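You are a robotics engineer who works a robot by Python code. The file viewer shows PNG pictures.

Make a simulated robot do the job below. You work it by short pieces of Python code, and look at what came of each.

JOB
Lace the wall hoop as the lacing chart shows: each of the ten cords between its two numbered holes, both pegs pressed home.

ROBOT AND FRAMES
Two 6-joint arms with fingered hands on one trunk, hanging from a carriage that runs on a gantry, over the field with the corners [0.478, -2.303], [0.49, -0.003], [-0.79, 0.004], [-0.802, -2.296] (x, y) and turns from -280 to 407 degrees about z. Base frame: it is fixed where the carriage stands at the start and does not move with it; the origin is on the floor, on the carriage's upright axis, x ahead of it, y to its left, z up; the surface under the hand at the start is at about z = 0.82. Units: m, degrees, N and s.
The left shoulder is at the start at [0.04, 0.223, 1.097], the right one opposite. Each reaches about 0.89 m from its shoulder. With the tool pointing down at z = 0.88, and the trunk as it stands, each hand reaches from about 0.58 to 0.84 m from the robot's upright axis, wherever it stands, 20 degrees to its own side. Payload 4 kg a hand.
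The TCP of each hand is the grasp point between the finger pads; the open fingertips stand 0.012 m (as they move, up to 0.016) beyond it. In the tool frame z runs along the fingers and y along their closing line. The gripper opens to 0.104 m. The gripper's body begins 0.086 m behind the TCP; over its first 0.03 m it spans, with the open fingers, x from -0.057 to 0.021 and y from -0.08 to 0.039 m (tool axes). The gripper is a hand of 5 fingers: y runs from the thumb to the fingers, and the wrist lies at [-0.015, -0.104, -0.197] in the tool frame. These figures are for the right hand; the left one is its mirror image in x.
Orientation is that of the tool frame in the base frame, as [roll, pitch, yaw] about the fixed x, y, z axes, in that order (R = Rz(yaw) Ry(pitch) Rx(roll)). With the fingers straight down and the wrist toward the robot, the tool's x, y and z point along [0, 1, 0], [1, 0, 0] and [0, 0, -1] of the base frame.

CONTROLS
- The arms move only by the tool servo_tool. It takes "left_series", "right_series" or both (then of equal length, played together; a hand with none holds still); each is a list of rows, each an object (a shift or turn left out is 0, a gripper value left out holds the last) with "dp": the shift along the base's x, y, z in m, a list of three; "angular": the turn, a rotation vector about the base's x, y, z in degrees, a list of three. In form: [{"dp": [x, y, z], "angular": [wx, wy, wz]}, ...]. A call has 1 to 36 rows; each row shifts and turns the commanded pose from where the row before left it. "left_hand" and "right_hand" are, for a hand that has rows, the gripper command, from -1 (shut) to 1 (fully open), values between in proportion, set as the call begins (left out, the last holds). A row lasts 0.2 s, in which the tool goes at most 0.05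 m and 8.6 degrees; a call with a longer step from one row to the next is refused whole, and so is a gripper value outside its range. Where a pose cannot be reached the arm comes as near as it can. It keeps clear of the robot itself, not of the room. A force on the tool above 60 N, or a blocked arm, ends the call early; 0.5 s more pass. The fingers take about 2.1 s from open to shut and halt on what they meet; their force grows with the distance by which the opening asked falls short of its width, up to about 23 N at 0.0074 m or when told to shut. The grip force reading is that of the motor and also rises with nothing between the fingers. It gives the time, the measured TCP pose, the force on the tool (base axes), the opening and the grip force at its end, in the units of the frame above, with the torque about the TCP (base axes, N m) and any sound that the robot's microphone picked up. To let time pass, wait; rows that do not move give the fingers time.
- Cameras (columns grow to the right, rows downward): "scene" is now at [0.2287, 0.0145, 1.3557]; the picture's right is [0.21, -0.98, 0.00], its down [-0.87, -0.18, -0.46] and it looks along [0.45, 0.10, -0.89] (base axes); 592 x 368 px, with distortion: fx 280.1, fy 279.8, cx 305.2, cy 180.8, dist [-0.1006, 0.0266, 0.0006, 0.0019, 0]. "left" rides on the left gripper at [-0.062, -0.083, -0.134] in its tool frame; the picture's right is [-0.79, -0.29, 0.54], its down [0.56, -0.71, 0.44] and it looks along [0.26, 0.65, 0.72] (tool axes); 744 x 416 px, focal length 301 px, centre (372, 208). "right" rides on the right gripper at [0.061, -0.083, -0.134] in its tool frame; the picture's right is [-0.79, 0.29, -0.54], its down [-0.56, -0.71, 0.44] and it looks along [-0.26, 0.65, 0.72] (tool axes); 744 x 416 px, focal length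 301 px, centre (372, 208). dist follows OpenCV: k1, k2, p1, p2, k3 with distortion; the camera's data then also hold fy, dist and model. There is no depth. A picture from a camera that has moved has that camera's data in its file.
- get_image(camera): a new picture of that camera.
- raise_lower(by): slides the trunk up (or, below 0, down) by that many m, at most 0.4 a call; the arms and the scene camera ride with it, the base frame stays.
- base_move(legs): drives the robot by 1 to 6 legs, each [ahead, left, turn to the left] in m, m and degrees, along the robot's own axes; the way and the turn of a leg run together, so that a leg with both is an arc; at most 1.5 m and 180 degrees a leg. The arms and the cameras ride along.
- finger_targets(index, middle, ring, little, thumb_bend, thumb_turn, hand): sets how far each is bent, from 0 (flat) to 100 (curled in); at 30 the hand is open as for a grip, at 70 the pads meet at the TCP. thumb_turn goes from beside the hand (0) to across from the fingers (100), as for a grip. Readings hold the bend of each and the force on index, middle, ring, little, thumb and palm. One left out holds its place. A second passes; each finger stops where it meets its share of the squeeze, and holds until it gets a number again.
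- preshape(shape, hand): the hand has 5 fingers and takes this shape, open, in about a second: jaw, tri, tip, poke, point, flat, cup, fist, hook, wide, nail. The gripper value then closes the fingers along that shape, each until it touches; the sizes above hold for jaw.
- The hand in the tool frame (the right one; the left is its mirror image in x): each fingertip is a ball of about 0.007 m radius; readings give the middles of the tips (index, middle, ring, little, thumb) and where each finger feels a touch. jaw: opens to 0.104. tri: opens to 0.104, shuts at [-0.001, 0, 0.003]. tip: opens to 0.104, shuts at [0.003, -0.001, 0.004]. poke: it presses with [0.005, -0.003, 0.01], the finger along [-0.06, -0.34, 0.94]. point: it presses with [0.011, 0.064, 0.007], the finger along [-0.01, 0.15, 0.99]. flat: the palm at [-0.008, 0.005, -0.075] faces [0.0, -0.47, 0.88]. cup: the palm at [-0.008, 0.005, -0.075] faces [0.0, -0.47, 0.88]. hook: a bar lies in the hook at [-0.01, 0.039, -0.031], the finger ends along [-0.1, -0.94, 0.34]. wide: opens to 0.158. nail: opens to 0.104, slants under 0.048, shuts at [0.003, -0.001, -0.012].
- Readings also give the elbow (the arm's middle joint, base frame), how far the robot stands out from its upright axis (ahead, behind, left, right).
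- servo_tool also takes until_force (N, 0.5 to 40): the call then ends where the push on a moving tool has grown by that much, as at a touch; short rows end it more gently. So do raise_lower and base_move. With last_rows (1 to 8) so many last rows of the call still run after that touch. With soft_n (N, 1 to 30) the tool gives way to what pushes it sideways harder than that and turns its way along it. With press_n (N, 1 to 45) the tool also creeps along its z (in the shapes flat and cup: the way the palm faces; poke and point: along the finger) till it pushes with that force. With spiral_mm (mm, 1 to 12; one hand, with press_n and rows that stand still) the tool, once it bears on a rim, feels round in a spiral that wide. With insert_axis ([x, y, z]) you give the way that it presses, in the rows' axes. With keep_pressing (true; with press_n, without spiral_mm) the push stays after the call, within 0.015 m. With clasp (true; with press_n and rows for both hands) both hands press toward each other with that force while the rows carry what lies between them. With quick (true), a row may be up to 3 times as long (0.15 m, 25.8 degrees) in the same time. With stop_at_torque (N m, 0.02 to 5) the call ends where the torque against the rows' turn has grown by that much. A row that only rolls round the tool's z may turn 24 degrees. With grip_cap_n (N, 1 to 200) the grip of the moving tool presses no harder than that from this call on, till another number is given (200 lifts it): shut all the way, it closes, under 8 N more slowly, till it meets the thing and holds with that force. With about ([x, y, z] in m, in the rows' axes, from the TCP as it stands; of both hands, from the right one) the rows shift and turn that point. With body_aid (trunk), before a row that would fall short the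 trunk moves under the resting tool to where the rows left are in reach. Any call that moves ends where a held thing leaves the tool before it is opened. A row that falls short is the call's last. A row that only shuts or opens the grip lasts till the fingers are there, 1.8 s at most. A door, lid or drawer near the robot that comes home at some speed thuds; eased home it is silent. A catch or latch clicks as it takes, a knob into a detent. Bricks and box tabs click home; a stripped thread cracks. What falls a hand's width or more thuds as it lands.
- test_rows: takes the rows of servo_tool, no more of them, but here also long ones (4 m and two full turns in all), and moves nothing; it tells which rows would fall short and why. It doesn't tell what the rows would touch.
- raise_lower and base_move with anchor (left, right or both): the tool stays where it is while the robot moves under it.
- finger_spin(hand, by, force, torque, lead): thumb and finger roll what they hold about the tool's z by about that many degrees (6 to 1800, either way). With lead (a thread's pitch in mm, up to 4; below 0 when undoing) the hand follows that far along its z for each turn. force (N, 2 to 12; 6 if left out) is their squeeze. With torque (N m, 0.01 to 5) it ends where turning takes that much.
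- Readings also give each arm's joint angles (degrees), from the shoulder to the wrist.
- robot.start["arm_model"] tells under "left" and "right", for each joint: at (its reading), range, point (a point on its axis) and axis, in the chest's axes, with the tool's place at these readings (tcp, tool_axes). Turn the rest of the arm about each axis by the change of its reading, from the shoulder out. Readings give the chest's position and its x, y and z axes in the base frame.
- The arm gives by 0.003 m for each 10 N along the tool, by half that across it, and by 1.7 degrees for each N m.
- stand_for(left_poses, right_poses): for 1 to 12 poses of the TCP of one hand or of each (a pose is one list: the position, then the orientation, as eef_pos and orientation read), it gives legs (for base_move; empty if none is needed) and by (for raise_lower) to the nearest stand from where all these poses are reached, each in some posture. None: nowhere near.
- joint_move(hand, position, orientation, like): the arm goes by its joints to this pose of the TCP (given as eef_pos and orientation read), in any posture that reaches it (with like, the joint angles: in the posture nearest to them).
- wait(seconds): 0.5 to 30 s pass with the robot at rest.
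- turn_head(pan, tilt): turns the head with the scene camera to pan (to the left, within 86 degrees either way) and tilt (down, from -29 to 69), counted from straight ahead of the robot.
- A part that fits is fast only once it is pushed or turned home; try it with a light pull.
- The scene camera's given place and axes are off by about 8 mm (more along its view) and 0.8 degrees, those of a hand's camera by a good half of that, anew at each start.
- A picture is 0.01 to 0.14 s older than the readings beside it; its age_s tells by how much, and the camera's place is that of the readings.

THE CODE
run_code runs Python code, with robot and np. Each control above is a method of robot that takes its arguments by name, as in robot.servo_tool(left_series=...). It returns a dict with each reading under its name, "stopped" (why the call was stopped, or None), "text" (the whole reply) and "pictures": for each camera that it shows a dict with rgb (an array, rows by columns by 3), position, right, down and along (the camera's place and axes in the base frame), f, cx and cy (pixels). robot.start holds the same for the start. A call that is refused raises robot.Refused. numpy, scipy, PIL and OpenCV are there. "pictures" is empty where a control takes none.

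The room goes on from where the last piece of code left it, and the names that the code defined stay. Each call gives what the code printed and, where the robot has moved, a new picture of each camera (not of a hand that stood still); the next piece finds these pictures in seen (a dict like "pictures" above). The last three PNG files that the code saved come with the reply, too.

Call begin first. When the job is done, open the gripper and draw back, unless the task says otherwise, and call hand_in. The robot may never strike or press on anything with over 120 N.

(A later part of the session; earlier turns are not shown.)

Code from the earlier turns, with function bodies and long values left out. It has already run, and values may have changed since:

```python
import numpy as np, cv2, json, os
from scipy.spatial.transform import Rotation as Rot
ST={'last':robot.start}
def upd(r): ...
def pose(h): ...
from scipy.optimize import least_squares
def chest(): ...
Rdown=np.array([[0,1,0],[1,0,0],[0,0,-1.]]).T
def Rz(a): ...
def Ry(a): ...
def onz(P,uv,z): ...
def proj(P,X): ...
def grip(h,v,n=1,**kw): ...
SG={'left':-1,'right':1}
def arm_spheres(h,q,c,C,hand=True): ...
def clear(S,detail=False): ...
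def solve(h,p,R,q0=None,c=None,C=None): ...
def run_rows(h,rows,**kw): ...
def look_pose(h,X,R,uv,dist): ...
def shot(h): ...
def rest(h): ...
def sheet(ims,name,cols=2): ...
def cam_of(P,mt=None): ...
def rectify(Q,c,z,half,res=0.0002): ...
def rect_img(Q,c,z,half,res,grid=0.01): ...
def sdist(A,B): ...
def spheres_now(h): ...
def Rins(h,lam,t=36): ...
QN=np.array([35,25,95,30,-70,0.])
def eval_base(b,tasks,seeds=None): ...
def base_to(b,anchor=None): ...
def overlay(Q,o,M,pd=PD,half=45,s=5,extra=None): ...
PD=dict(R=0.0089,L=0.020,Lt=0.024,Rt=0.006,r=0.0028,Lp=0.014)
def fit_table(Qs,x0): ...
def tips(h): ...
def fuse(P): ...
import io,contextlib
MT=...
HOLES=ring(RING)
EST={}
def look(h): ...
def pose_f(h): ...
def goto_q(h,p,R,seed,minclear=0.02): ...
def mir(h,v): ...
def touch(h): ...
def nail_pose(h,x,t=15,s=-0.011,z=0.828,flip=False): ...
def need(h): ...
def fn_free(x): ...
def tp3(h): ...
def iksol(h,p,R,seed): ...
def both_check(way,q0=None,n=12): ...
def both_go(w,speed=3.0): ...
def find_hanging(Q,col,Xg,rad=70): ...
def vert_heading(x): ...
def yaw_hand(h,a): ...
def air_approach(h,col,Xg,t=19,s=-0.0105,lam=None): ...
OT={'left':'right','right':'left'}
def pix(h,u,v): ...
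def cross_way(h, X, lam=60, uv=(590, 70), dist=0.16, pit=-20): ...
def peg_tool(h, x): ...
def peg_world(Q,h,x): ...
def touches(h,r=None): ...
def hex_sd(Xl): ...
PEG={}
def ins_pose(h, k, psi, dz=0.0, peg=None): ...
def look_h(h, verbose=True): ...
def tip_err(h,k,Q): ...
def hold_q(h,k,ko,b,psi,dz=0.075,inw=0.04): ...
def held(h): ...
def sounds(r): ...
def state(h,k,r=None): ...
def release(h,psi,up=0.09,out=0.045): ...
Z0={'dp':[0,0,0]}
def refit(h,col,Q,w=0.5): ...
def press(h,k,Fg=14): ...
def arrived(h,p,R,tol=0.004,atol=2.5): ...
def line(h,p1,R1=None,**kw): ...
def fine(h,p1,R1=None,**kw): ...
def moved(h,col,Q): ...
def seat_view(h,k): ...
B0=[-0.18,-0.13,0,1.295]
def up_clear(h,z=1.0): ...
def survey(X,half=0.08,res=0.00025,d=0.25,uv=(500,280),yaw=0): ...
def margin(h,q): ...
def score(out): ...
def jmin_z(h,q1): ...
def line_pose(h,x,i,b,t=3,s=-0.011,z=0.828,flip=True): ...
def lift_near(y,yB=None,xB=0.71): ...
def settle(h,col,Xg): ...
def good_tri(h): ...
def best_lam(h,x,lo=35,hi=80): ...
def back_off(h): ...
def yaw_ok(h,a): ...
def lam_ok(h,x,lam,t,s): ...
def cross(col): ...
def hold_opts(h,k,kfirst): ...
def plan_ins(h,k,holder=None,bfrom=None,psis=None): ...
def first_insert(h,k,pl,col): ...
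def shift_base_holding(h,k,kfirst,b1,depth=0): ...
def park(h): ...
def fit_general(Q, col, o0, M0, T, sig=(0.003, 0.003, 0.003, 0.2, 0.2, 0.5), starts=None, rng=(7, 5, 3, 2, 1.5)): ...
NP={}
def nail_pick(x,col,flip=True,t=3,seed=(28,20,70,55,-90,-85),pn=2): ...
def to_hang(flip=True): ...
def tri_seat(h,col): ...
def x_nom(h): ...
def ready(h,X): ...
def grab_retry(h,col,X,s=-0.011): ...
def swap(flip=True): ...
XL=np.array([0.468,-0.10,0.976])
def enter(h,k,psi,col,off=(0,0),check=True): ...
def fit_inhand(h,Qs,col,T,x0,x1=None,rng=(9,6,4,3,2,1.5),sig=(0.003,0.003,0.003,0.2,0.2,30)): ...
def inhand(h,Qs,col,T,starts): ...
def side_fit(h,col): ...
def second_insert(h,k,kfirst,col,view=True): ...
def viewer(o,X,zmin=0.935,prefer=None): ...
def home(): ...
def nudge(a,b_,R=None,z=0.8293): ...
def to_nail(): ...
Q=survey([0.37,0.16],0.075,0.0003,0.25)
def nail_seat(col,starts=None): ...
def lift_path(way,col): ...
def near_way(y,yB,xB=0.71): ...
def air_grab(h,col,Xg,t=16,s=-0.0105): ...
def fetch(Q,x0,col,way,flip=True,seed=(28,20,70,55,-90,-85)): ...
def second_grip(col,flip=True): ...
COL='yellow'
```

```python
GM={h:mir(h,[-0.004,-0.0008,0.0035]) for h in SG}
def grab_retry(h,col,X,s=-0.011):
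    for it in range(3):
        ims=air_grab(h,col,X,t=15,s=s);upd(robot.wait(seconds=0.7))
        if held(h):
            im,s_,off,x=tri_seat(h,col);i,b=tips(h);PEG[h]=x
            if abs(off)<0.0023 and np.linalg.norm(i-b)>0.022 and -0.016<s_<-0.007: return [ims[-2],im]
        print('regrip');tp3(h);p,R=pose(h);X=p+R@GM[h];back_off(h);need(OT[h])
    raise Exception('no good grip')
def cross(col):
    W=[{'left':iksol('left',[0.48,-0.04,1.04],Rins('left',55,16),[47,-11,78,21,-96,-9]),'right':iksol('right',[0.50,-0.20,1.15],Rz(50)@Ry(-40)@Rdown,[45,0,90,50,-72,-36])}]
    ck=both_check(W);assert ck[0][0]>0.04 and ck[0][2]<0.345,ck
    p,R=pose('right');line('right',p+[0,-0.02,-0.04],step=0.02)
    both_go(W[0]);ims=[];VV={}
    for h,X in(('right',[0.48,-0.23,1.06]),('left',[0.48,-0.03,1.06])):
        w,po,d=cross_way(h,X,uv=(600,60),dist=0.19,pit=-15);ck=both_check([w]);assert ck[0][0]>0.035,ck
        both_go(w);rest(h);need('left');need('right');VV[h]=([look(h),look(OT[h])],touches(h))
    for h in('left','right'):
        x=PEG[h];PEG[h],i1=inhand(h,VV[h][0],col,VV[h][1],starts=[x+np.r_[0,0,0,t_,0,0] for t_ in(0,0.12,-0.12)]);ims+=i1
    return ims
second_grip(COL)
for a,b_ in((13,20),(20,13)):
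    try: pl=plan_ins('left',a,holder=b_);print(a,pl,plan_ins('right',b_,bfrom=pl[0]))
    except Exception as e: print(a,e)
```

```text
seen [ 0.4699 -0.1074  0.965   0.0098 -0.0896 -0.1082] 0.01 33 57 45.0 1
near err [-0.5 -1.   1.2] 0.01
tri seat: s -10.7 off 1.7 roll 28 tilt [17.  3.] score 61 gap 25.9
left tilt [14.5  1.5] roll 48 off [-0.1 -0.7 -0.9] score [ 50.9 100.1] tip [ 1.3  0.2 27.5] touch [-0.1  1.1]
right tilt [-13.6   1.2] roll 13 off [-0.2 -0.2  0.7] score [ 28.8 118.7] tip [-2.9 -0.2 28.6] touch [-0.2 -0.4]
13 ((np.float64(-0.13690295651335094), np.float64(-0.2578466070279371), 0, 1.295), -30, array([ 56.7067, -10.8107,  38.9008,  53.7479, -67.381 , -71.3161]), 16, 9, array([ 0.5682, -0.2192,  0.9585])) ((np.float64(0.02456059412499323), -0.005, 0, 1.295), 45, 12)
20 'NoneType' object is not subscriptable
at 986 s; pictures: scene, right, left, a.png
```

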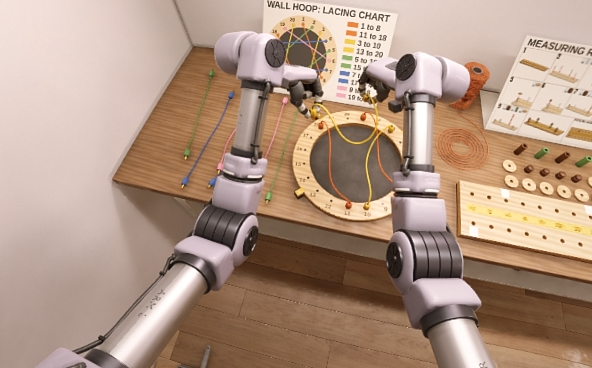

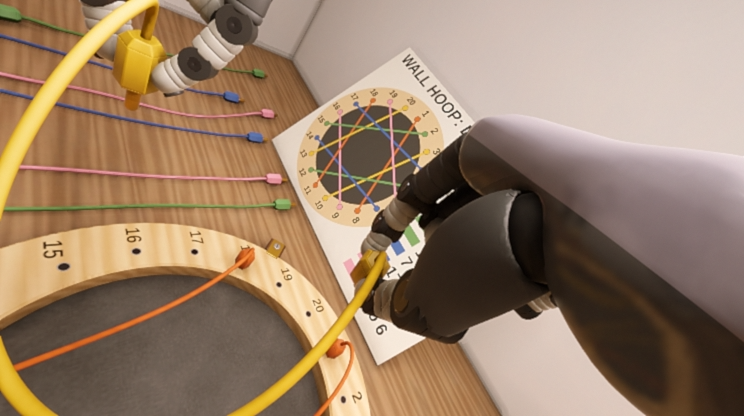

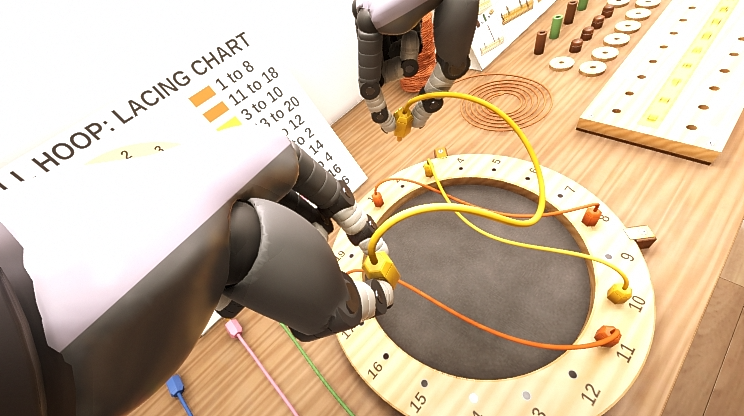

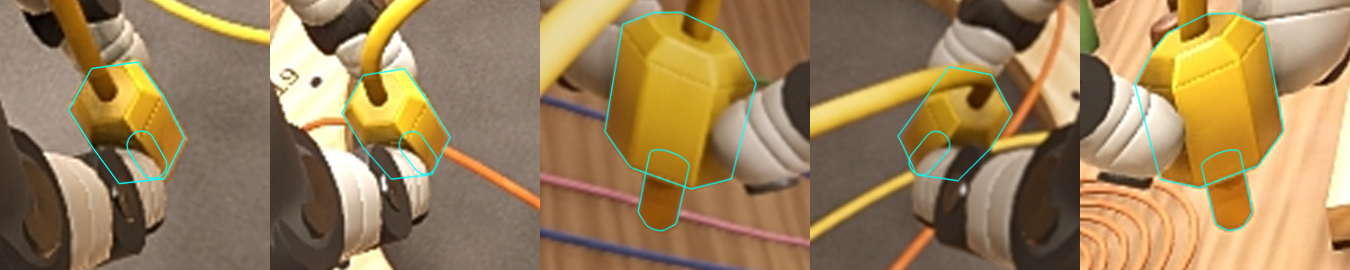

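```python
GM={h:mir(h,[-0.0036,-0.0008,0.0035]) for h in SG}
def small(ims,n=270): sheet([cv2.resize(i,(n,n)) for i in ims],'a.png',len(ims))
pl=plan_ins('left',13,holder=20)
ims=first_insert('left',13,pl,COL)[1:]
ims+=second_insert('right',20,13,COL);small(ims)
```

```text
base [-0.1373 -0.2557  0.0344  1.2943]
pnp 6 [-0.2 -0.  -0.1] rms 0.05
own-view tip change [ 1.3  0.2 -0.3] [56.2]
align [[-0.2, 0.1, 2.9]]
tip [ 0.1  0.4 -2.8] F [0.3, 0.0, 1.4] mean [0.13, 0.26, 1.43] ff [7.2, 0.0, 7.4] []
tip [ 0.8  0.9 -8.3] F [0.2, 0.6, 2.7] mean [0.2, 0.26, 3.51] ff [7.6, 0.1, 7.8] []
F [0.0, 0.09, 4.69] None | F [-1.59, 0.43, 7.46] None | F [-2.14, 0.33, 9.74] None | F [-2.02, -0.52, 11.31] None | F [-0.11, -0.83, 6.69] snap | 
tip [  0.6   0.5 -15.2] F [-0.2, 0.0, 7.8] mean [-0.11, -0.83, 6.69] ff [14.1, 0.0, 14.1] ['heard: snap']
pull [0.46, -0.14, -1.4] None
released [-0.8, 0.5, 0.7] [] []
[ 0.025 -0.005  0.     1.295] 45 12
base [ 0.0233 -0.0017  0.1662  1.2944]
viewer [0.7364 0.0319 0.9906] 40 110 0.28
pnp 4 [-0.2 -0.1 -0.1] rms 0.04
right tilt [-14.9   2.8] roll 10 off [-0.8 -0.3  0.1] score [30.  66.4] tip [-4.3  0.7 29.3] touch [-0.  -0.3]
own-view tip change [-0.5  0.7  0.3] [34.5]
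align [[-0.4, -0.3, 2.8]]
tip [ 0.   0.4 -3.1] F [0.4, -0.1, 0.5] mean [0.29, -0.2, 0.02] ff [7.4, 0.0, 7.1] []
tip [-0.3  0.9 -8.5] F [0.5, -0.2, 2.3] mean [0.47, 0.39, 1.97] ff [7.8, 0.1, 7.2] []
F [-0.21, 0.07, 2.86] None | F [-0.65, -0.29, 4.89] None | F [-1.27, 0.03, 7.62] None | F [-1.62, -0.15, 7.9] None | F [-1.3, -0.15, 5.97] snap | 
tip [  0.7  -0.1 -15.1] F [-1.3, -0.1, 6.2] mean [-1.3, -0.15, 5.97] ff [13.5, 0.0, 14.2] ['heard: snap']
pull [0.52, 1.67, -2.04] None
released [-0.5, -0.3, -0.3] [] []
at 1045 s; pictures: scene, right, left, a.png
```

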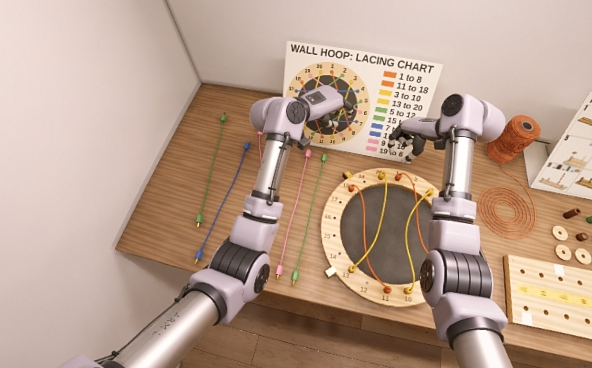

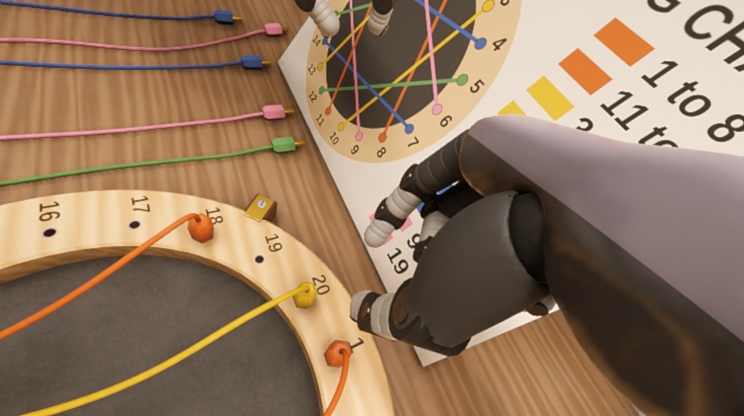

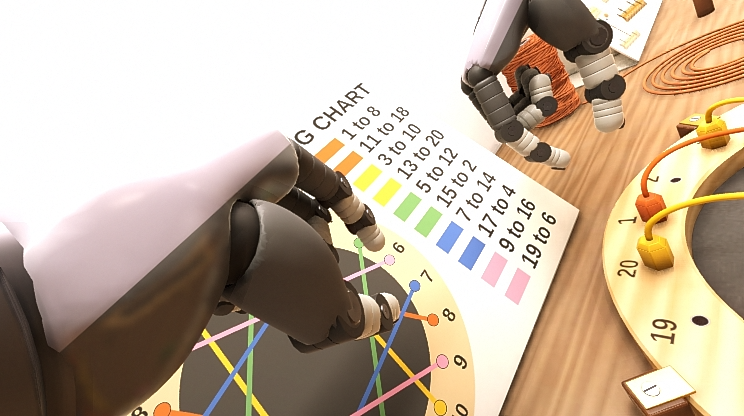

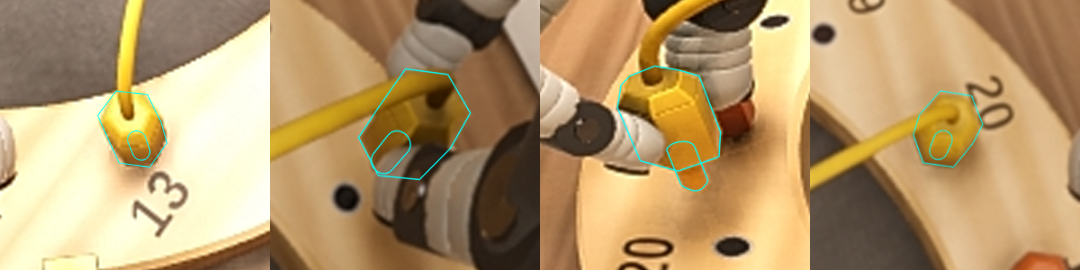

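```python
print(clear(spheres_now('right'),True)['chart'],clear(spheres_now('left'),True)['chart'])
def detect(Q,Xp,half=0.011):
    im,X,Y=rectify(Q,Xp,Xp[2],half)
    f=im.astype(np.float32)+1;med=np.median(f.reshape(-1,3),0);br=f[...,2]/f[...,1]
    for d,thr in((np.clip(1-f[...,0]/med[0],0,1),0.3),(np.clip(br-np.median(br),0,1),0.09)):
        k=cv2.GaussianBlur(d,(0,0),7)
        i,j=np.unravel_index(k[15:-15,15:-15].argmax(),k[15:-15,15:-15].shape);i+=15;j+=15
        if k[i,j]<thr: continue
        m=(d>0.5*d[i-4:i+5,j-4:j+5].mean()).astype(np.uint8)
        n,l=cv2.connectedComponents(m);m=l==l[i,j]
        if l[i,j]==0 or m.sum()<10: continue
        dia=2*np.sqrt(m.sum()/np.pi)*0.0002;ev=np.linalg.eigvalsh(np.cov(X[m],Y[m]))
        if not(0.0048<dia<0.0078) or ev[1]/ev[0]>1.6: continue
        return proj(Q,[X[m].mean(),Y[m].mean(),Xp[2]])[0],dia
FILLED={1,8,11,18,3,10,13,20}
def look_h(h,verbose=True):
    P=fuse(shot(h));Q=cam_of(P);uv=proj(Q,HOLES);ob=[]
    for k in range(20):
        if k+1 not in FILLED and 12<uv[k,0]<732 and 10<uv[k,1]<406:
            d=detect(Q,HOLES[k],0.008)
            if d and np.linalg.norm(d[0]-uv[k])<4: ob.append((k,d[0]))
    if len(ob)>=1:
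        K=[o[0] for o in ob];U=np.array([o[1] for o in ob])
        def app(x):
            P2=dict(P);P2['tp']=P['tp']+x[:3];P2['tR']=Rot.from_rotvec(x[3:]).as_matrix()@P['tR'];return cam_of(P2)
        s=least_squares(lambda x:np.r_[(proj(app(x),HOLES[K])-U).ravel()/0.25,x/np.array([0.0006]*3+[0.0015]*3)],np.zeros(6),loss='soft_l1',x_scale=0.001)
        Q=app(s.x)
        if verbose: print('pnp',[k+1 for k in K],(s.x[:3]*1000).round(1),'rms',round(float(np.sqrt((s.fun[:-6]**2).mean())*0.25),2))
    EST[h]=(ST['last']['t'],Q['tp'],Q['tR']);return Q
home();nudge([0.347,0.090],[0.347,0.128]);to_nail();COL='green';Q=survey([0.36,0.08],0.075,0.0003,0.25)
```

```text
(0.053, 23) (0.061, 23)
base [-0.1818 -0.1295 -0.0229  1.295 ]
poke tips [[-0.0059, 0.0011, 0.0029], [0.0104, -0.0033, -0.0463], [0.0259, -0.0071, -0.0544], [0.0418, -0.0103, -0.0618], [-0.006, -0.0023, -0.0408]]
[-0.3349  0.1632 -0.7248] []
at 1074 s; pictures: scene, right, left, a.png
```

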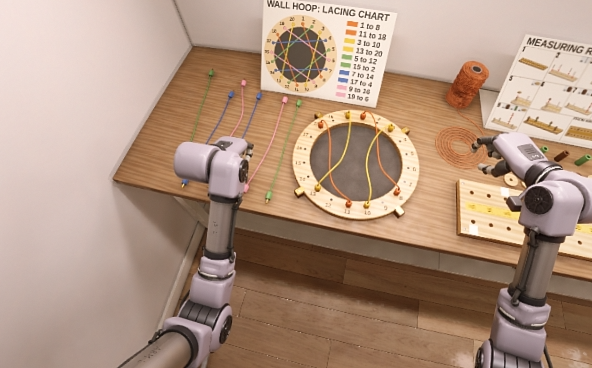

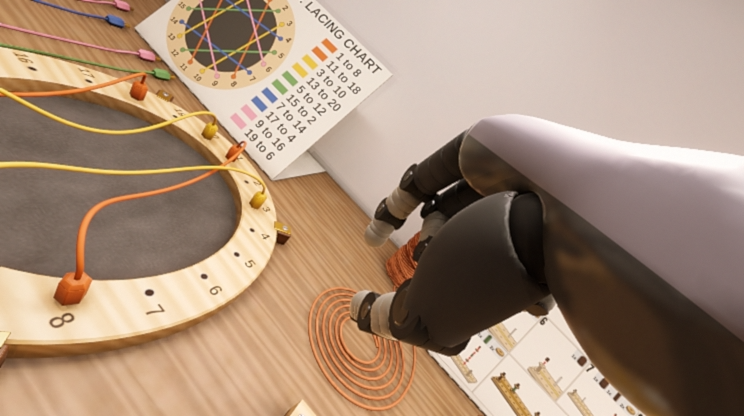

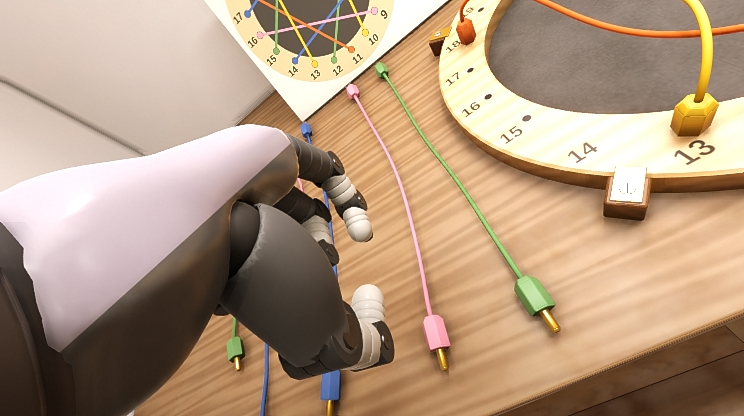

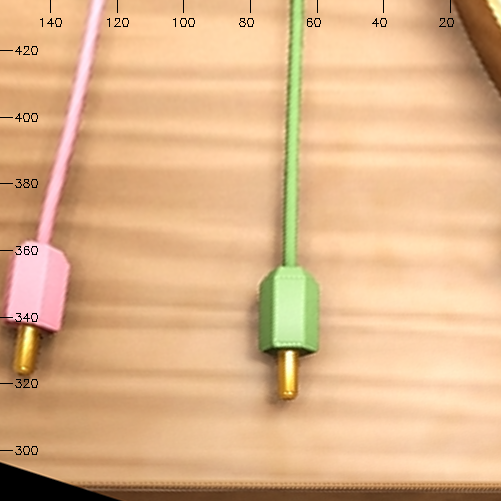

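```python
ims0=fetch(Q,[0.329,0.0685,180],COL,near_way(0.075,0.07),seed=(25,8,75,45,-90,-78))
second_grip(COL);pl=plan_ins('left',12,holder=5);print(pl)
```

```text
peg [  0.3296   0.0686 179.0664] 98 0.04 0.97
STOPPED stopped in row 9 (left hand): the force on the tool changed by as much as was asked; the commanded pose now lies on the row's line, as far along as the tool got
down [ 1.1 -0.1 -0.1] ['left_touch: [-, -, -, -, [-0.0051, -0.0167, -0.0049]]']
['left_touch: [[-0.0054, 0.0066, -0.0126], -, -, -, [-0.0018, -0.0114, -0.0116]]']
seat: s -11.1 off 1.2 roll 2 score 58 w 0.0131
seat: s -12.1 off -0.3 roll 58 score 68 w 0.0134
seat: s -11.8 off -0.5 roll 59 score 64 w 0.0134
seat: s -11.1 off 0.8 roll 57 score 68 w 0.0130
seat: s -11.3 off 2.3 roll 41 score 73 w 0.0126
seen [ 0.4877 -0.1737  0.9606 -0.0779 -0.0265  2.1565] 0.03 -45 -69 -45.0 1
near err [-1.1 -1.4  1. ] 0.09
tri seat: s -11.0 off 0.2 roll 31 tilt [-17.   2.] score 35 gap 24.6
seen [ 0.4654 -0.1084  0.9643 -0.0267 -0.0676  3.1418] 0.03 33 57 42.0 1
near err [0.5 0.6 0.6] 0.05
tri seat: s -9.9 off -0.8 roll 29 tilt [16. -4.] score 46 gap 26.2
left tilt [14.   2.6] roll 48 off [ 0.6 -0.1 -0.9] score [46.5 88.5] tip [ 2.7  2.1 26.7] touch [-0.5  0.7]
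right tilt [-13.6   4.8] roll 6 off [-0.1 -0.8  0.4] score [ 36.7 112.2] tip [-2.9  1.2 27. ] touch [-0.5 -0.5]
((np.float64(-0.15992636128763227), np.float64(-0.3023256401236847), 0, 1.295), -30, array([ 49.7027,  -9.9327,  52.3323,  51.9216, -72.5422, -66.7426]), 14, 9, array([ 0.5282, -0.2817,  0.9585]))
at 1158 s; pictures: scene, right, left, a.png
```

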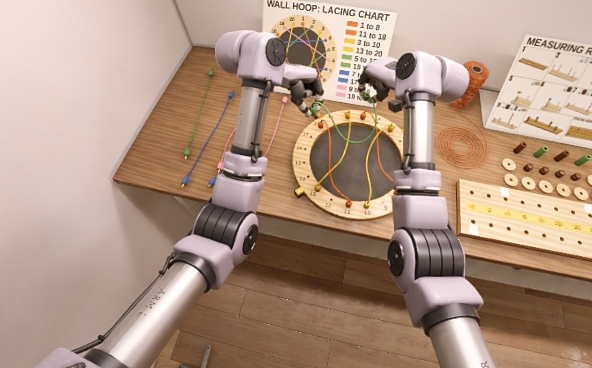

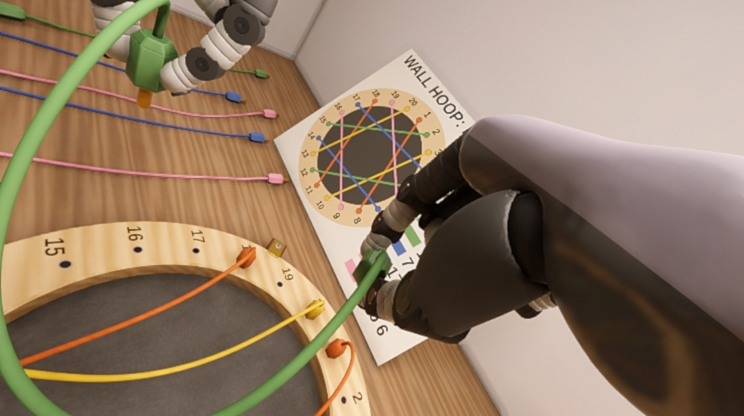

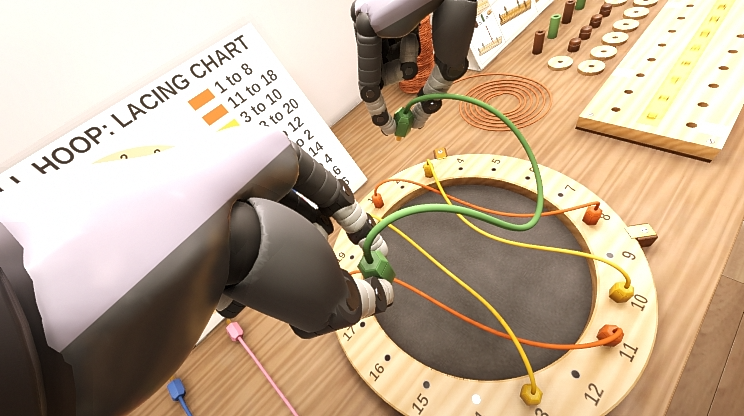

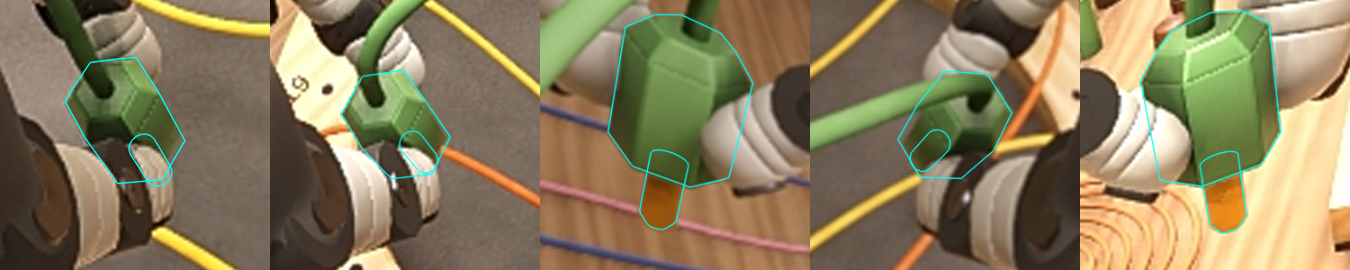

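```python
def press(h,k,Fg=14):
    r=run_rows(h,[{'dp':[0,0,-0.0015]}]*4+[Z0]*3);Q,e=state(h,k,r)
    if r[h+'_mean force'][2]>6.5: raise Exception('stiff early')
    grip(h,-1,3,grip_cap_n=Fg);snapped=False;log=[]
    for it in range(12):
        F=np.array(r[h+'_mean force']);lat=np.clip(F[:2]*0.00012,-0.0004,0.0004)*(np.abs(F[:2])>1)
        r=run_rows(h,[{'dp':[lat[0],lat[1],-0.002 if it<3 else -0.0013]}]+[Z0]*3);log.append(round(r[h+'_mean force'][2],1))
        if 'snap' in str(r.get('heard')): snapped=True;break
        if r[h+'_mean force'][2]>17 or not held(h): break
    print('push',log,r.get('heard'),'tip',tip_err(h,k,look_h(h,False))[0].round(1))
    if not snapped: raise Exception('no snap')
    FILLED.add(k)
    for it in range(5):
        Fz=r[h+'_mean force'][2]
        if Fz<-1.0: break
        r=run_rows(h,[{'dp':[0,0,min(0.003,max(0.0008,(Fz+1.5)*0.0004))]}]+[Z0]*3)
    print('pull',r[h+'_mean force'],r.get('heard'))
ims=first_insert('left',12,pl,COL)[1:]
ims+=second_insert('right',5,12,COL);small(ims)
```

```text
base [-0.1597 -0.301  -0.0344  1.2946]
pnp [5, 6, 7, 9, 12, 14] [-0.3 -0.3 -0.9] rms 0.11
own-view tip change [ 0.8 -0.5  0. ] [42.3]
align [[0.1, -0.2, 2.9]]
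tip [ 0.  -0.2 -3.4] F [-0.3, 0.2, 0.5] mean [-0.84, 0.3, 1.22] ff [7.7, 0.0, 8.3] []
tip [ 0.1  0.2 -8.4] F [-0.5, -0.5, 3.8] mean [-0.69, -0.62, 3.64] ff [8.0, 0.0, 8.5] []
push [7.2, 9.8, 10.3, 8.0] snap tip [  0.2  -0.8 -13.8]
pull [1.07, -2.31, -1.62] None
released [-0.4, 0.9, 0.2] [] []
[-0.08  -0.125  0.     1.295] 30 18
base [-0.0801 -0.1246 -0.0344  1.2949]
viewer [ 0.6677 -0.1927  0.9906] 40 95 0.28
pnp [5, 6, 16, 19] [-0.4  0.6  0.2] rms 0.36
pnp [2, 4, 5] [-0.  -0.7 -0.2] rms 0.07
right tilt [-14.1   6.5] roll 2 off [ 0.  -1.4  0.4] score [34.6 51.1] tip [-3.   1.4 26.8] touch [-0.3 -0.4]
pnp [5, 6, 19] [-0.2  0.6  0.2] rms 0.42
own-view tip change [ 0.4 -0.5  0.1] [33.7]
align [[-0.2, 0.8, 2.3], [-0.3, 1.0, 2.2], [-0.1, -0.0, 3.6]]
tip [ 1.1 -0.3 -2.2] F [0.2, -1.0, 3.6] mean [-0.38, 0.19, 3.58] ff [7.8, 0.0, 8.1] []
Traceback (most recent call last):
  File "code112", line 20, in <module>
    ims+=second_insert('right',5,12,COL);small(ims)
         ~~~~~~~~~~~~~^^^^^^^^^^^^^^^^^^
  File "code104", line 56, in second_insert
    enter(h,k,ps,col);press(h,k);release(h,ps,out=0.03)
    ~~~~~^^^^^^^^^^^^
  File "code101", line 21, in enter
    run_rows(h,[{'dp':[0,0,0.003]}]*3+[Z0]);ims.append(overlay(Q,*peg_world(Q,h,PEG[h]),half=50,s=4));sheet(ims,'a.png',2);raise Exception('on the rim')
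                                                                                                                           ^^^^^^^^^^^^^^^^^^^^^^^^^^^^^
Exception: on the rim
at 1205 s; pictures: scene, right, left, a.png
```

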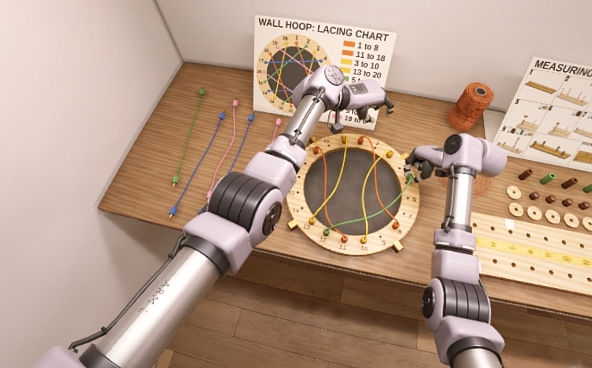

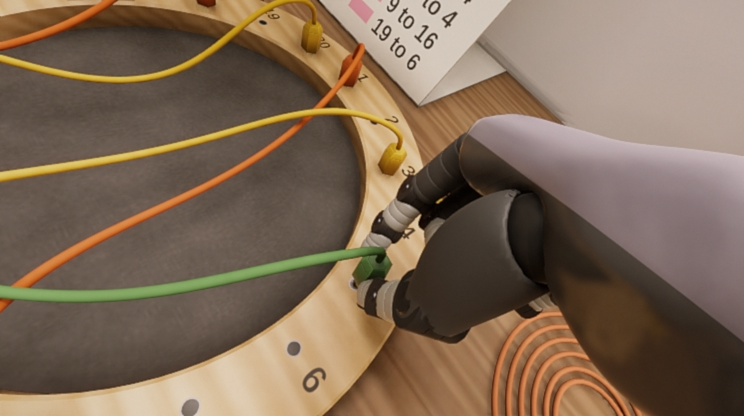

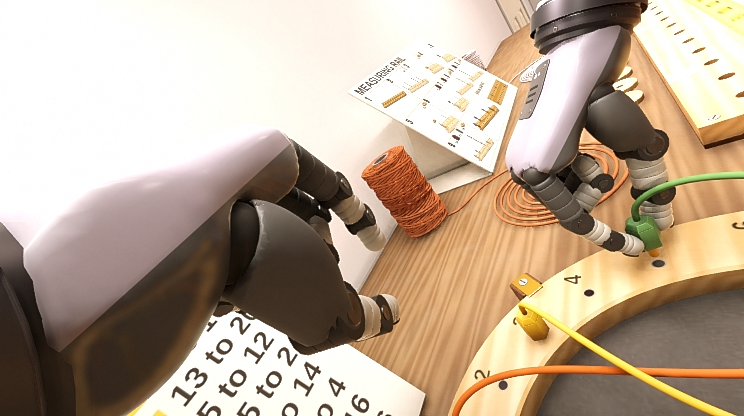

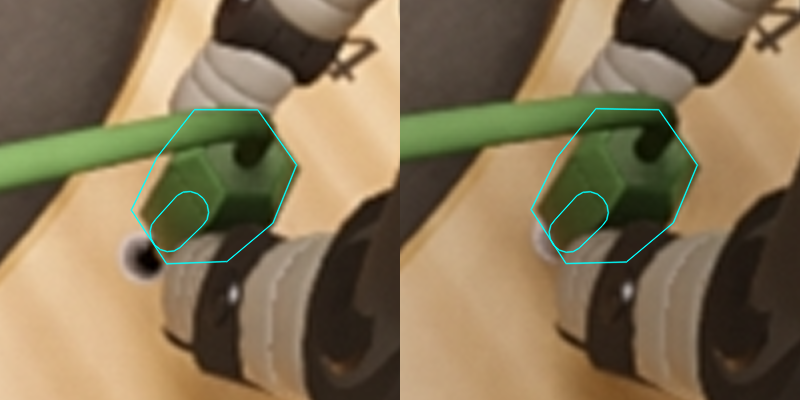

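```python
rest('right');ims=side_fit('right',COL);QL=look_h('left');QR=look_h('right');print(tip_err('right',5,QR))
o,M,_=peg_world(QR,'right',PEG['right'])
ims+=[overlay(QL,o,M,half=30,s=10,extra=[HOLES[4]])];small(ims,450)
```

```text
pnp [6, 19] [0.1 0.1 0.1] rms 0.03
pnp [2, 4, 5] [-0.  -0.8 -0.2] rms 0.08
right tilt [-15.9   4.3] roll 6 off [ 0.2 -0.4 -0.3] score [28.3 48.9] tip [-2.6 -0.1 25. ] touch [-0.7 -0.2]
pnp [2, 4, 5] [-0.  -0.8 -0.2] rms 0.08
pnp [6, 19] [0.1 0.1 0.1] rms 0.03
(array([-0.1323, -1.0895,  7.2941]), array([-0.8001, -2.5521]))
at 1205 s; pictures: scene, a.png
```

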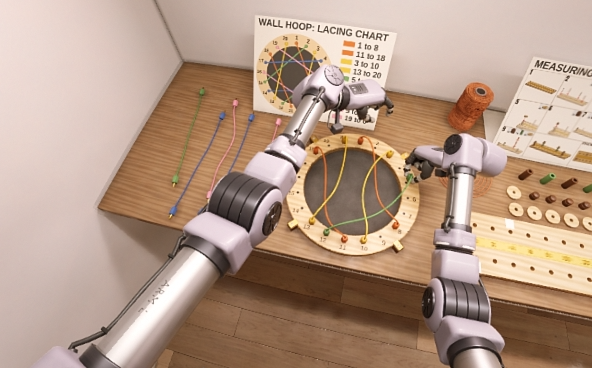

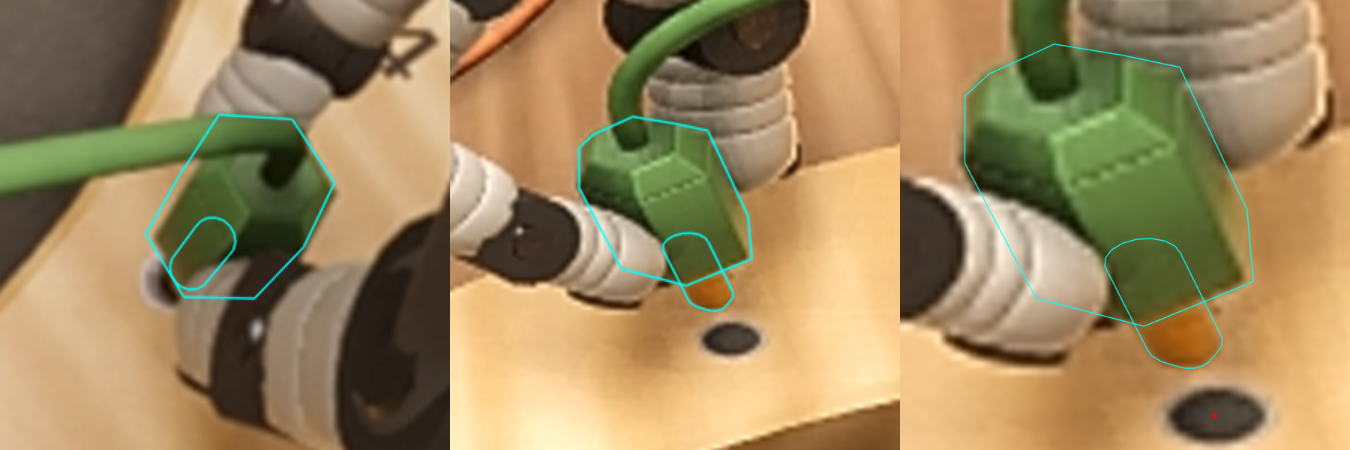

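```python
def tipz(h):
    o,M=peg_tool(h,PEG[h]);return (o+M[:,2]*PD['Lp'])[2]
def press(h,k,Fg=14):
    r=run_rows(h,[{'dp':[0,0,-0.0015]}]*4+[Z0]*3);Q,e=state(h,k,r)
    if r[h+'_mean force'][2]>6.5: raise Exception('stiff early')
    if tipz(h)<0.0264:
        dz=0.0295-tipz(h);run_rows(h,[{'dp':[0,0,0.0008]}]+[Z0]);grip(h,-0.58,3)
        run_rows(h,[{'dp':[0,0,dz/2]}]*2+[Z0]*2);grip(h,-1,8,grip_cap_n=8);r=run_rows(h,[Z0]*3);need(h)
        o,M=peg_tool(h,PEG[h]);PEG[h][:3]+=M[:,2]*dz;print('regripped',round(dz*1000,1));tp3(h)
    grip(h,-1,3,grip_cap_n=Fg);snapped=False;log=[]
    for it in range(12):
        F=np.array(r[h+'_mean force']);lat=np.clip(F[:2]*0.00012,-0.0004,0.0004)*(np.abs(F[:2])>1)
        r=run_rows(h,[{'dp':[lat[0],lat[1],-0.002 if it<3 else -0.0013]}]+[Z0]*3);log.append(round(r[h+'_mean force'][2],1))
        if 'snap' in str(r.get('heard')): snapped=True;break
        if r[h+'_mean force'][2]>17 or not held(h): break
    print('push',log,r.get('heard'),'tip',tip_err(h,k,look_h(h,False))[0].round(1))
    if not snapped: raise Exception('no snap')
    FILLED.add(k)
    for it in range(5):
        Fz=r[h+'_mean force'][2]
        if Fz<-1.0: break
        r=run_rows(h,[{'dp':[0,0,min(0.003,max(0.0008,(Fz+1.5)*0.0004))]}]+[Z0]*3)
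    print('pull',r[h+'_mean force'],r.get('heard'))
def finish(h,k,ps,col):
    fine(h,*ins_pose(h,k,ps,0.004),step=0.002,astep=1.5,pad=2)
    enter(h,k,ps,col,check=False);press(h,k);release(h,ps,out=0.03);return [seat_view(h,k),seat_view(OT[h],k)]
small(finish('right',5,ST['ps'],COL))
```

```text
align [[-0.5, 0.5, 3.6]]
tip [-0.1  0.6 -2.6] F [0.3, 0.4, 0.3] mean [0.19, 0.18, 1.24] ff [7.8, 0.0, 7.5] []
tip [ 0.4  0.1 -7.6] F [0.1, -0.6, 4.5] mean [-0.53, 1.13, 4.38] ff [8.0, 0.0, 7.5] []
regripped 4.5
right w 0.0099 ff [7.1, 0.0, 7.4] gf 8.1 tips [[6.3, 11.0, 4.2], [-10.1, -1.9, -59.1], [-0.7, -13.4, 2.9]] ['right_touch: [[0.0045, 0.0073, 0.0045], -, -, -, [0.0014, -0.0082, 0.0031]]']
push [2.4, 5.7, 8.4, 9.7, 9.6, 6.9, 7.1] snap tip [  0.3   0.  -16.5]
pull [2.9, 0.12, 0.02] None
released [-0.3, -0.2, -0.6] [] []
at 1232 s; pictures: scene, right, a.png
```

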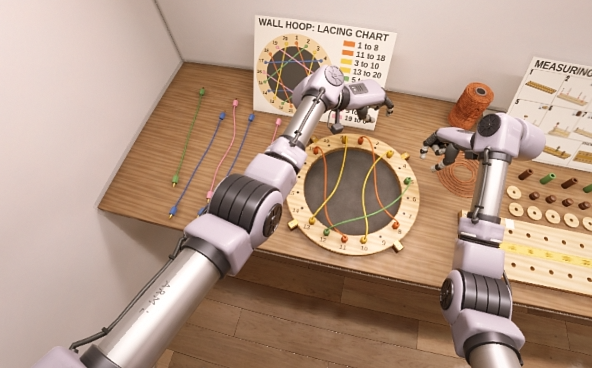

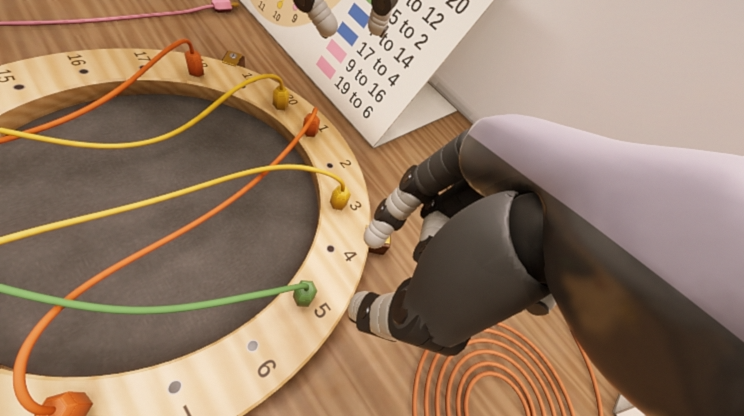

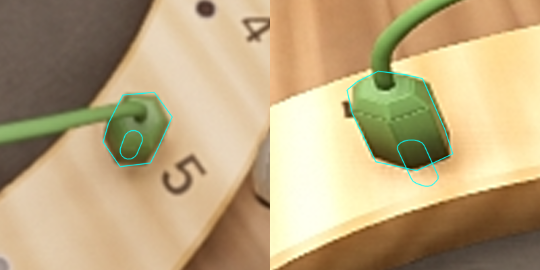

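```python
from scipy.ndimage import binary_fill_holes
def detect(Q,Xp,half=0.011):
    im,X,Y=rectify(Q,Xp,Xp[2],half)
    f=im.astype(np.float32)+1;med=np.median(f.reshape(-1,3),0);br=f[...,2]/f[...,1]
    d=np.clip(np.maximum((1-f[...,0]/med[0])/0.5,(br-np.median(br))/0.16),0,1)
    k=cv2.GaussianBlur(d,(0,0),8)
    i,j=np.unravel_index(k[15:-15,15:-15].argmax(),k[15:-15,15:-15].shape);i+=15;j+=15
    if k[i,j]<0.5: return None
    m=binary_fill_holes(cv2.morphologyEx((d>0.5).astype(np.uint8),cv2.MORPH_CLOSE,np.ones((5,5),np.uint8))).astype(np.uint8)
    n,l=cv2.connectedComponents(m);m=l==l[i,j]
    if l[i,j]==0 or m.sum()<10: return None
    dia=2*np.sqrt(m.sum()/np.pi)*0.0002;ev=np.linalg.eigvalsh(np.cov(X[m],Y[m]))
    if not(0.0052<dia<0.0085) or ev[1]/ev[0]>1.45 or m.sum()*0.0002**2<0.93*4*np.pi*np.sqrt(ev[0]*ev[1]): return None
    return proj(Q,[X[m].mean(),Y[m].mean(),Xp[2]])[0],dia
look_h('right');look_h('left')
home();Q=survey([0.43,0.37],0.06,0.0003,0.25)
Ql=Q;im=rect_img(Q,[0.62,0.5],0.8205,0.15,0.0008,grid=0.04);sheet([im],'b.png',1)
```

```text
pnp [2, 4, 6, 7, 15, 16] [-0.3 -0.1  0.8] rms 0.03
base [-0.1801 -0.1315 -0.0344  1.2942]
at 1248 s; pictures: scene, right, left, a.png, b.png
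```

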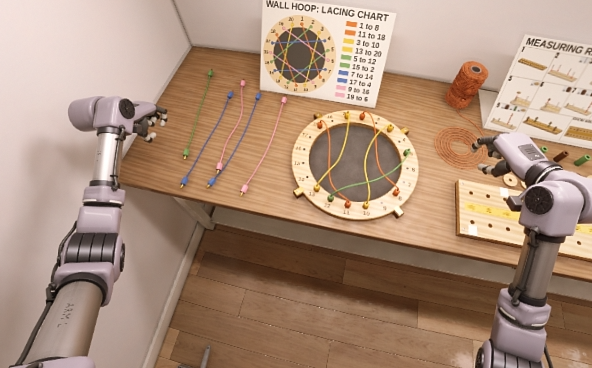

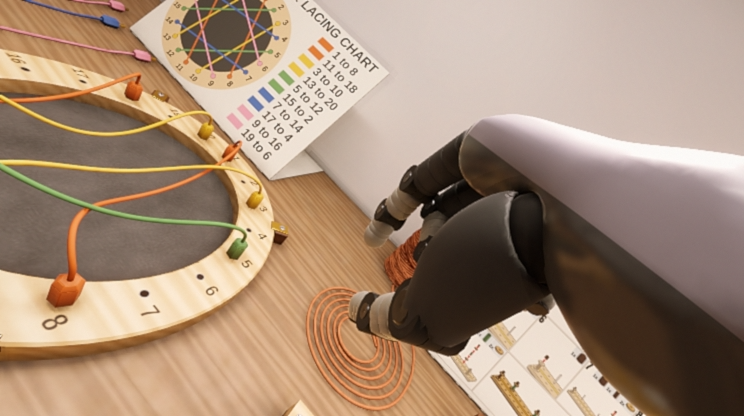

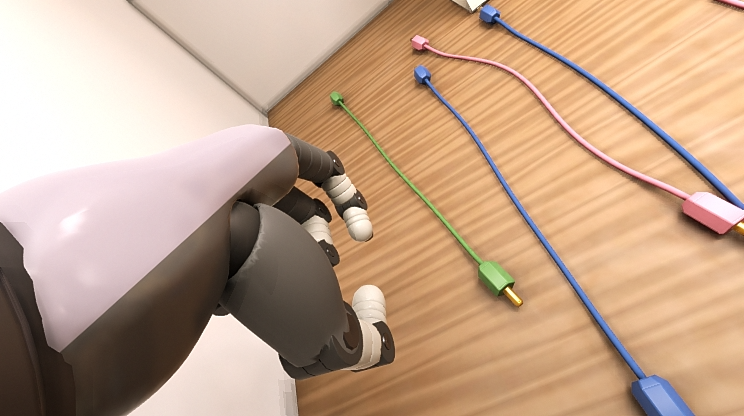

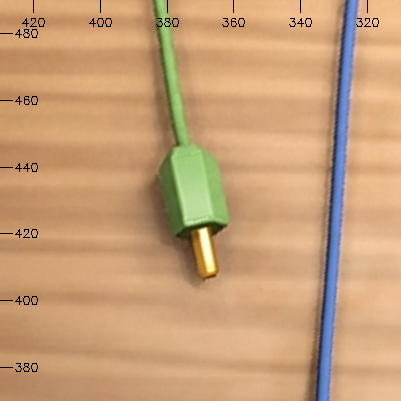

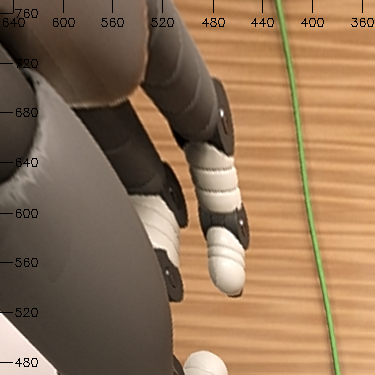

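```python
print(onz(Q,[(268,113),(298,412),(295,385)],0.82))
_det_new=detect
def detect(Q,Xp,half=0.011):
    r=_det_new(Q,Xp,half)
    if r is not None: return r
    im,X,Y=rectify(Q,Xp,Xp[2],half);f=im.astype(np.float32)+1;med=np.median(f.reshape(-1,3),0);d=np.clip(1-f[...,0]/med[0],0,1)
    k=cv2.GaussianBlur(d,(0,0),7);i,j=np.unravel_index(k[15:-15,15:-15].argmax(),k[15:-15,15:-15].shape);i+=15;j+=15
    if k[i,j]<0.3: return None
    n,l=cv2.connectedComponents((d>0.5*d[i-4:i+5,j-4:j+5].mean()).astype(np.uint8));m=l==l[i,j]
    if l[i,j]==0 or m.sum()<10: return None
    dia=2*np.sqrt(m.sum()/np.pi)*0.0002;ev=np.linalg.eigvalsh(np.cov(X[m],Y[m]))
    if not(0.0054<dia<0.0072) or ev[1]/ev[0]>1.45: return None
    return proj(Q,[X[m].mean(),Y[m].mean(),Xp[2]])[0],dia
x=fit_table([Q],[0.421,0.370,190]);p,R=nail_pose('left',x,t=3,flip=True)
for b in(B0,[-0.1,-0.05,0,1.295],[-0.1,-0.1,0,1.295]):
    q=eval_base(b,[('left',p,R)],seeds=[[33,25,60,60,-91,-91]])[0];print(b,q,clear(arm_spheres('left',q[0],np.array([b[0],b[1],b[3]]),np.eye(3)),True)['lwall'])
```

```text
[[0.9459 0.5816 0.82  ]
 [0.4126 0.5866 0.82  ]
 [0.4354 0.5867 0.82  ]]
peg [  0.4211   0.3701 190.0754] 86 0.22 0.92
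[-0.18, -0.13, 0, 1.295] (array([  61.7179,   26.7574,   10.    ,   50.6043,  -87.8321, -111.8102]), np.float64(0.10294458443498875), np.float64(8.0), np.float64(0.08266352658450286)) (0.083, 15)
[-0.1, -0.05, 0, 1.295] (array([ 29.912 ,  30.1656,  61.0702,  65.4053, -87.4549, -84.1782]), np.float64(2.6475496552444774e-08), np.float64(27.54513161106445), np.float64(0.025634093522010945)) (0.026, 15)
[-0.1, -0.1, 0, 1.295] (array([ 38.2712,  32.6115,  44.7639,  65.1271, -88.1188, -94.5751]), np.float64(7.848337052649077e-08), np.float64(26.88123233898679), np.float64(0.026392588132342285)) (0.026, 15)
at 1248 s; pictures: none, as the robot has not moved
```

```python
def fetch(Q,x0,col,way,flip=True,seed=(28,20,70,55,-90,-85),b=None):
    x=fit_table([Q],x0)
    if b is not None:
        goto_q('left',[0.42,0.25,0.97],Rz(-30)@Rdown,QN);base_to(b)
    im,s_,off=nail_pick(x,col,flip=flip,seed=seed);ims=[im];sheet(ims,'a.png',1)
    assert abs(off)<0.0018 and NP['sc']>35,'poor nail seat'
    ims.append(lift_path(way,col))
    if b is not None: base_to(B0);need('left')
    X=to_hang(flip);ready('right',X)
    ims+=grab_retry('right',col,X,s=SGRIP)[1:];sheet(ims,'a.png',3);return ims
def second_grip(col,flip=True):
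    swap(flip);ready('left',XL);need('right')
    ims=grab_retry('left',col,XL,s=SGRIP)[1:]+cross(col);small(ims)
SGRIP=-0.0122
ims0=fetch(Q,[0.421,0.370,190],COL,[([0.46,0.355,0.96],-50,-10),([0.58,0.365,1.10],-30,-35),([0.62,0.375,1.22],-25,-50),([0.58,0.33,1.31],-35,-55)],seed=(30,30,61,65,-87,-84),b=[-0.1,-0.04,0])
second_grip(COL);pl=plan_ins('left',15,holder=2);print(pl)
```

```text
peg [  0.4211   0.3701 190.0754] 86 0.22 0.92
base [-0.101  -0.0389  0.0516  1.294 ]
down [ 1.7  1.8 -0.6] ['left_touch: [-, -, -, -, [-0.0048, -0.0169, -0.0046]]']
['left_touch: [[-0.0064, 0.0058, -0.0135], -, -, -, [-0.0016, -0.0106, -0.0127]]']
seat: s -13.0 off -0.1 roll 54 score 58 w 0.0130
seat: s -12.8 off 0.7 roll 57 score 80 w 0.0130
seat: s -13.3 off -0.3 roll 54 score 83 w 0.0130
seat: s -13.5 off -1.0 roll 55 score 81 w 0.0130
seat: s -12.7 off -1.1 roll 42 score 81 w 0.0103
base [-0.1802 -0.1279  0.0401  1.2944]
seen [ 0.4904 -0.1736  0.965  -0.0436 -0.045  -4.2419] 0.06 -42 -66 -42.0 -2
near err [ 0.3 -0.4 -1.5] 0.05
tri seat: s -13.5 off -1.6 roll 33 tilt [-16.   4.] score 41 gap 25.7
seen [ 0.4693 -0.1089  0.9658  0.0091 -0.0582  0.0187] 0.01 33 54 45.0 1
near err [ 0.4  0.5 -0.3] 0.03
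tri seat: s -11.0 off -0.2 roll 28 tilt [17.  2.] score 44 gap 26.2
left tilt [15.3  2.7] roll 51 off [-0.5  0.4 -0.6] score [45.4 81.6] tip [ 4.4  1.1 29.1] touch [-0.7 -0.3]
right tilt [-12.6   1.9] roll 10 off [ 0.4 -1.2  0.6] score [27.9 90. ] tip [-3.8  0.6 29.8] touch [ 0.1 -0.4]
((np.float64(-0.17649117483484195), np.float64(-0.13020768022340212), 0, 1.295), -45, array([ 56.2964, -11.0582,  36.3178,  28.7697, -34.773 , -39.0679]), 14, 9, array([ 0.6296, -0.181 ,  0.9585]))
at 1340 s; pictures: scene, right, left, a.png
```

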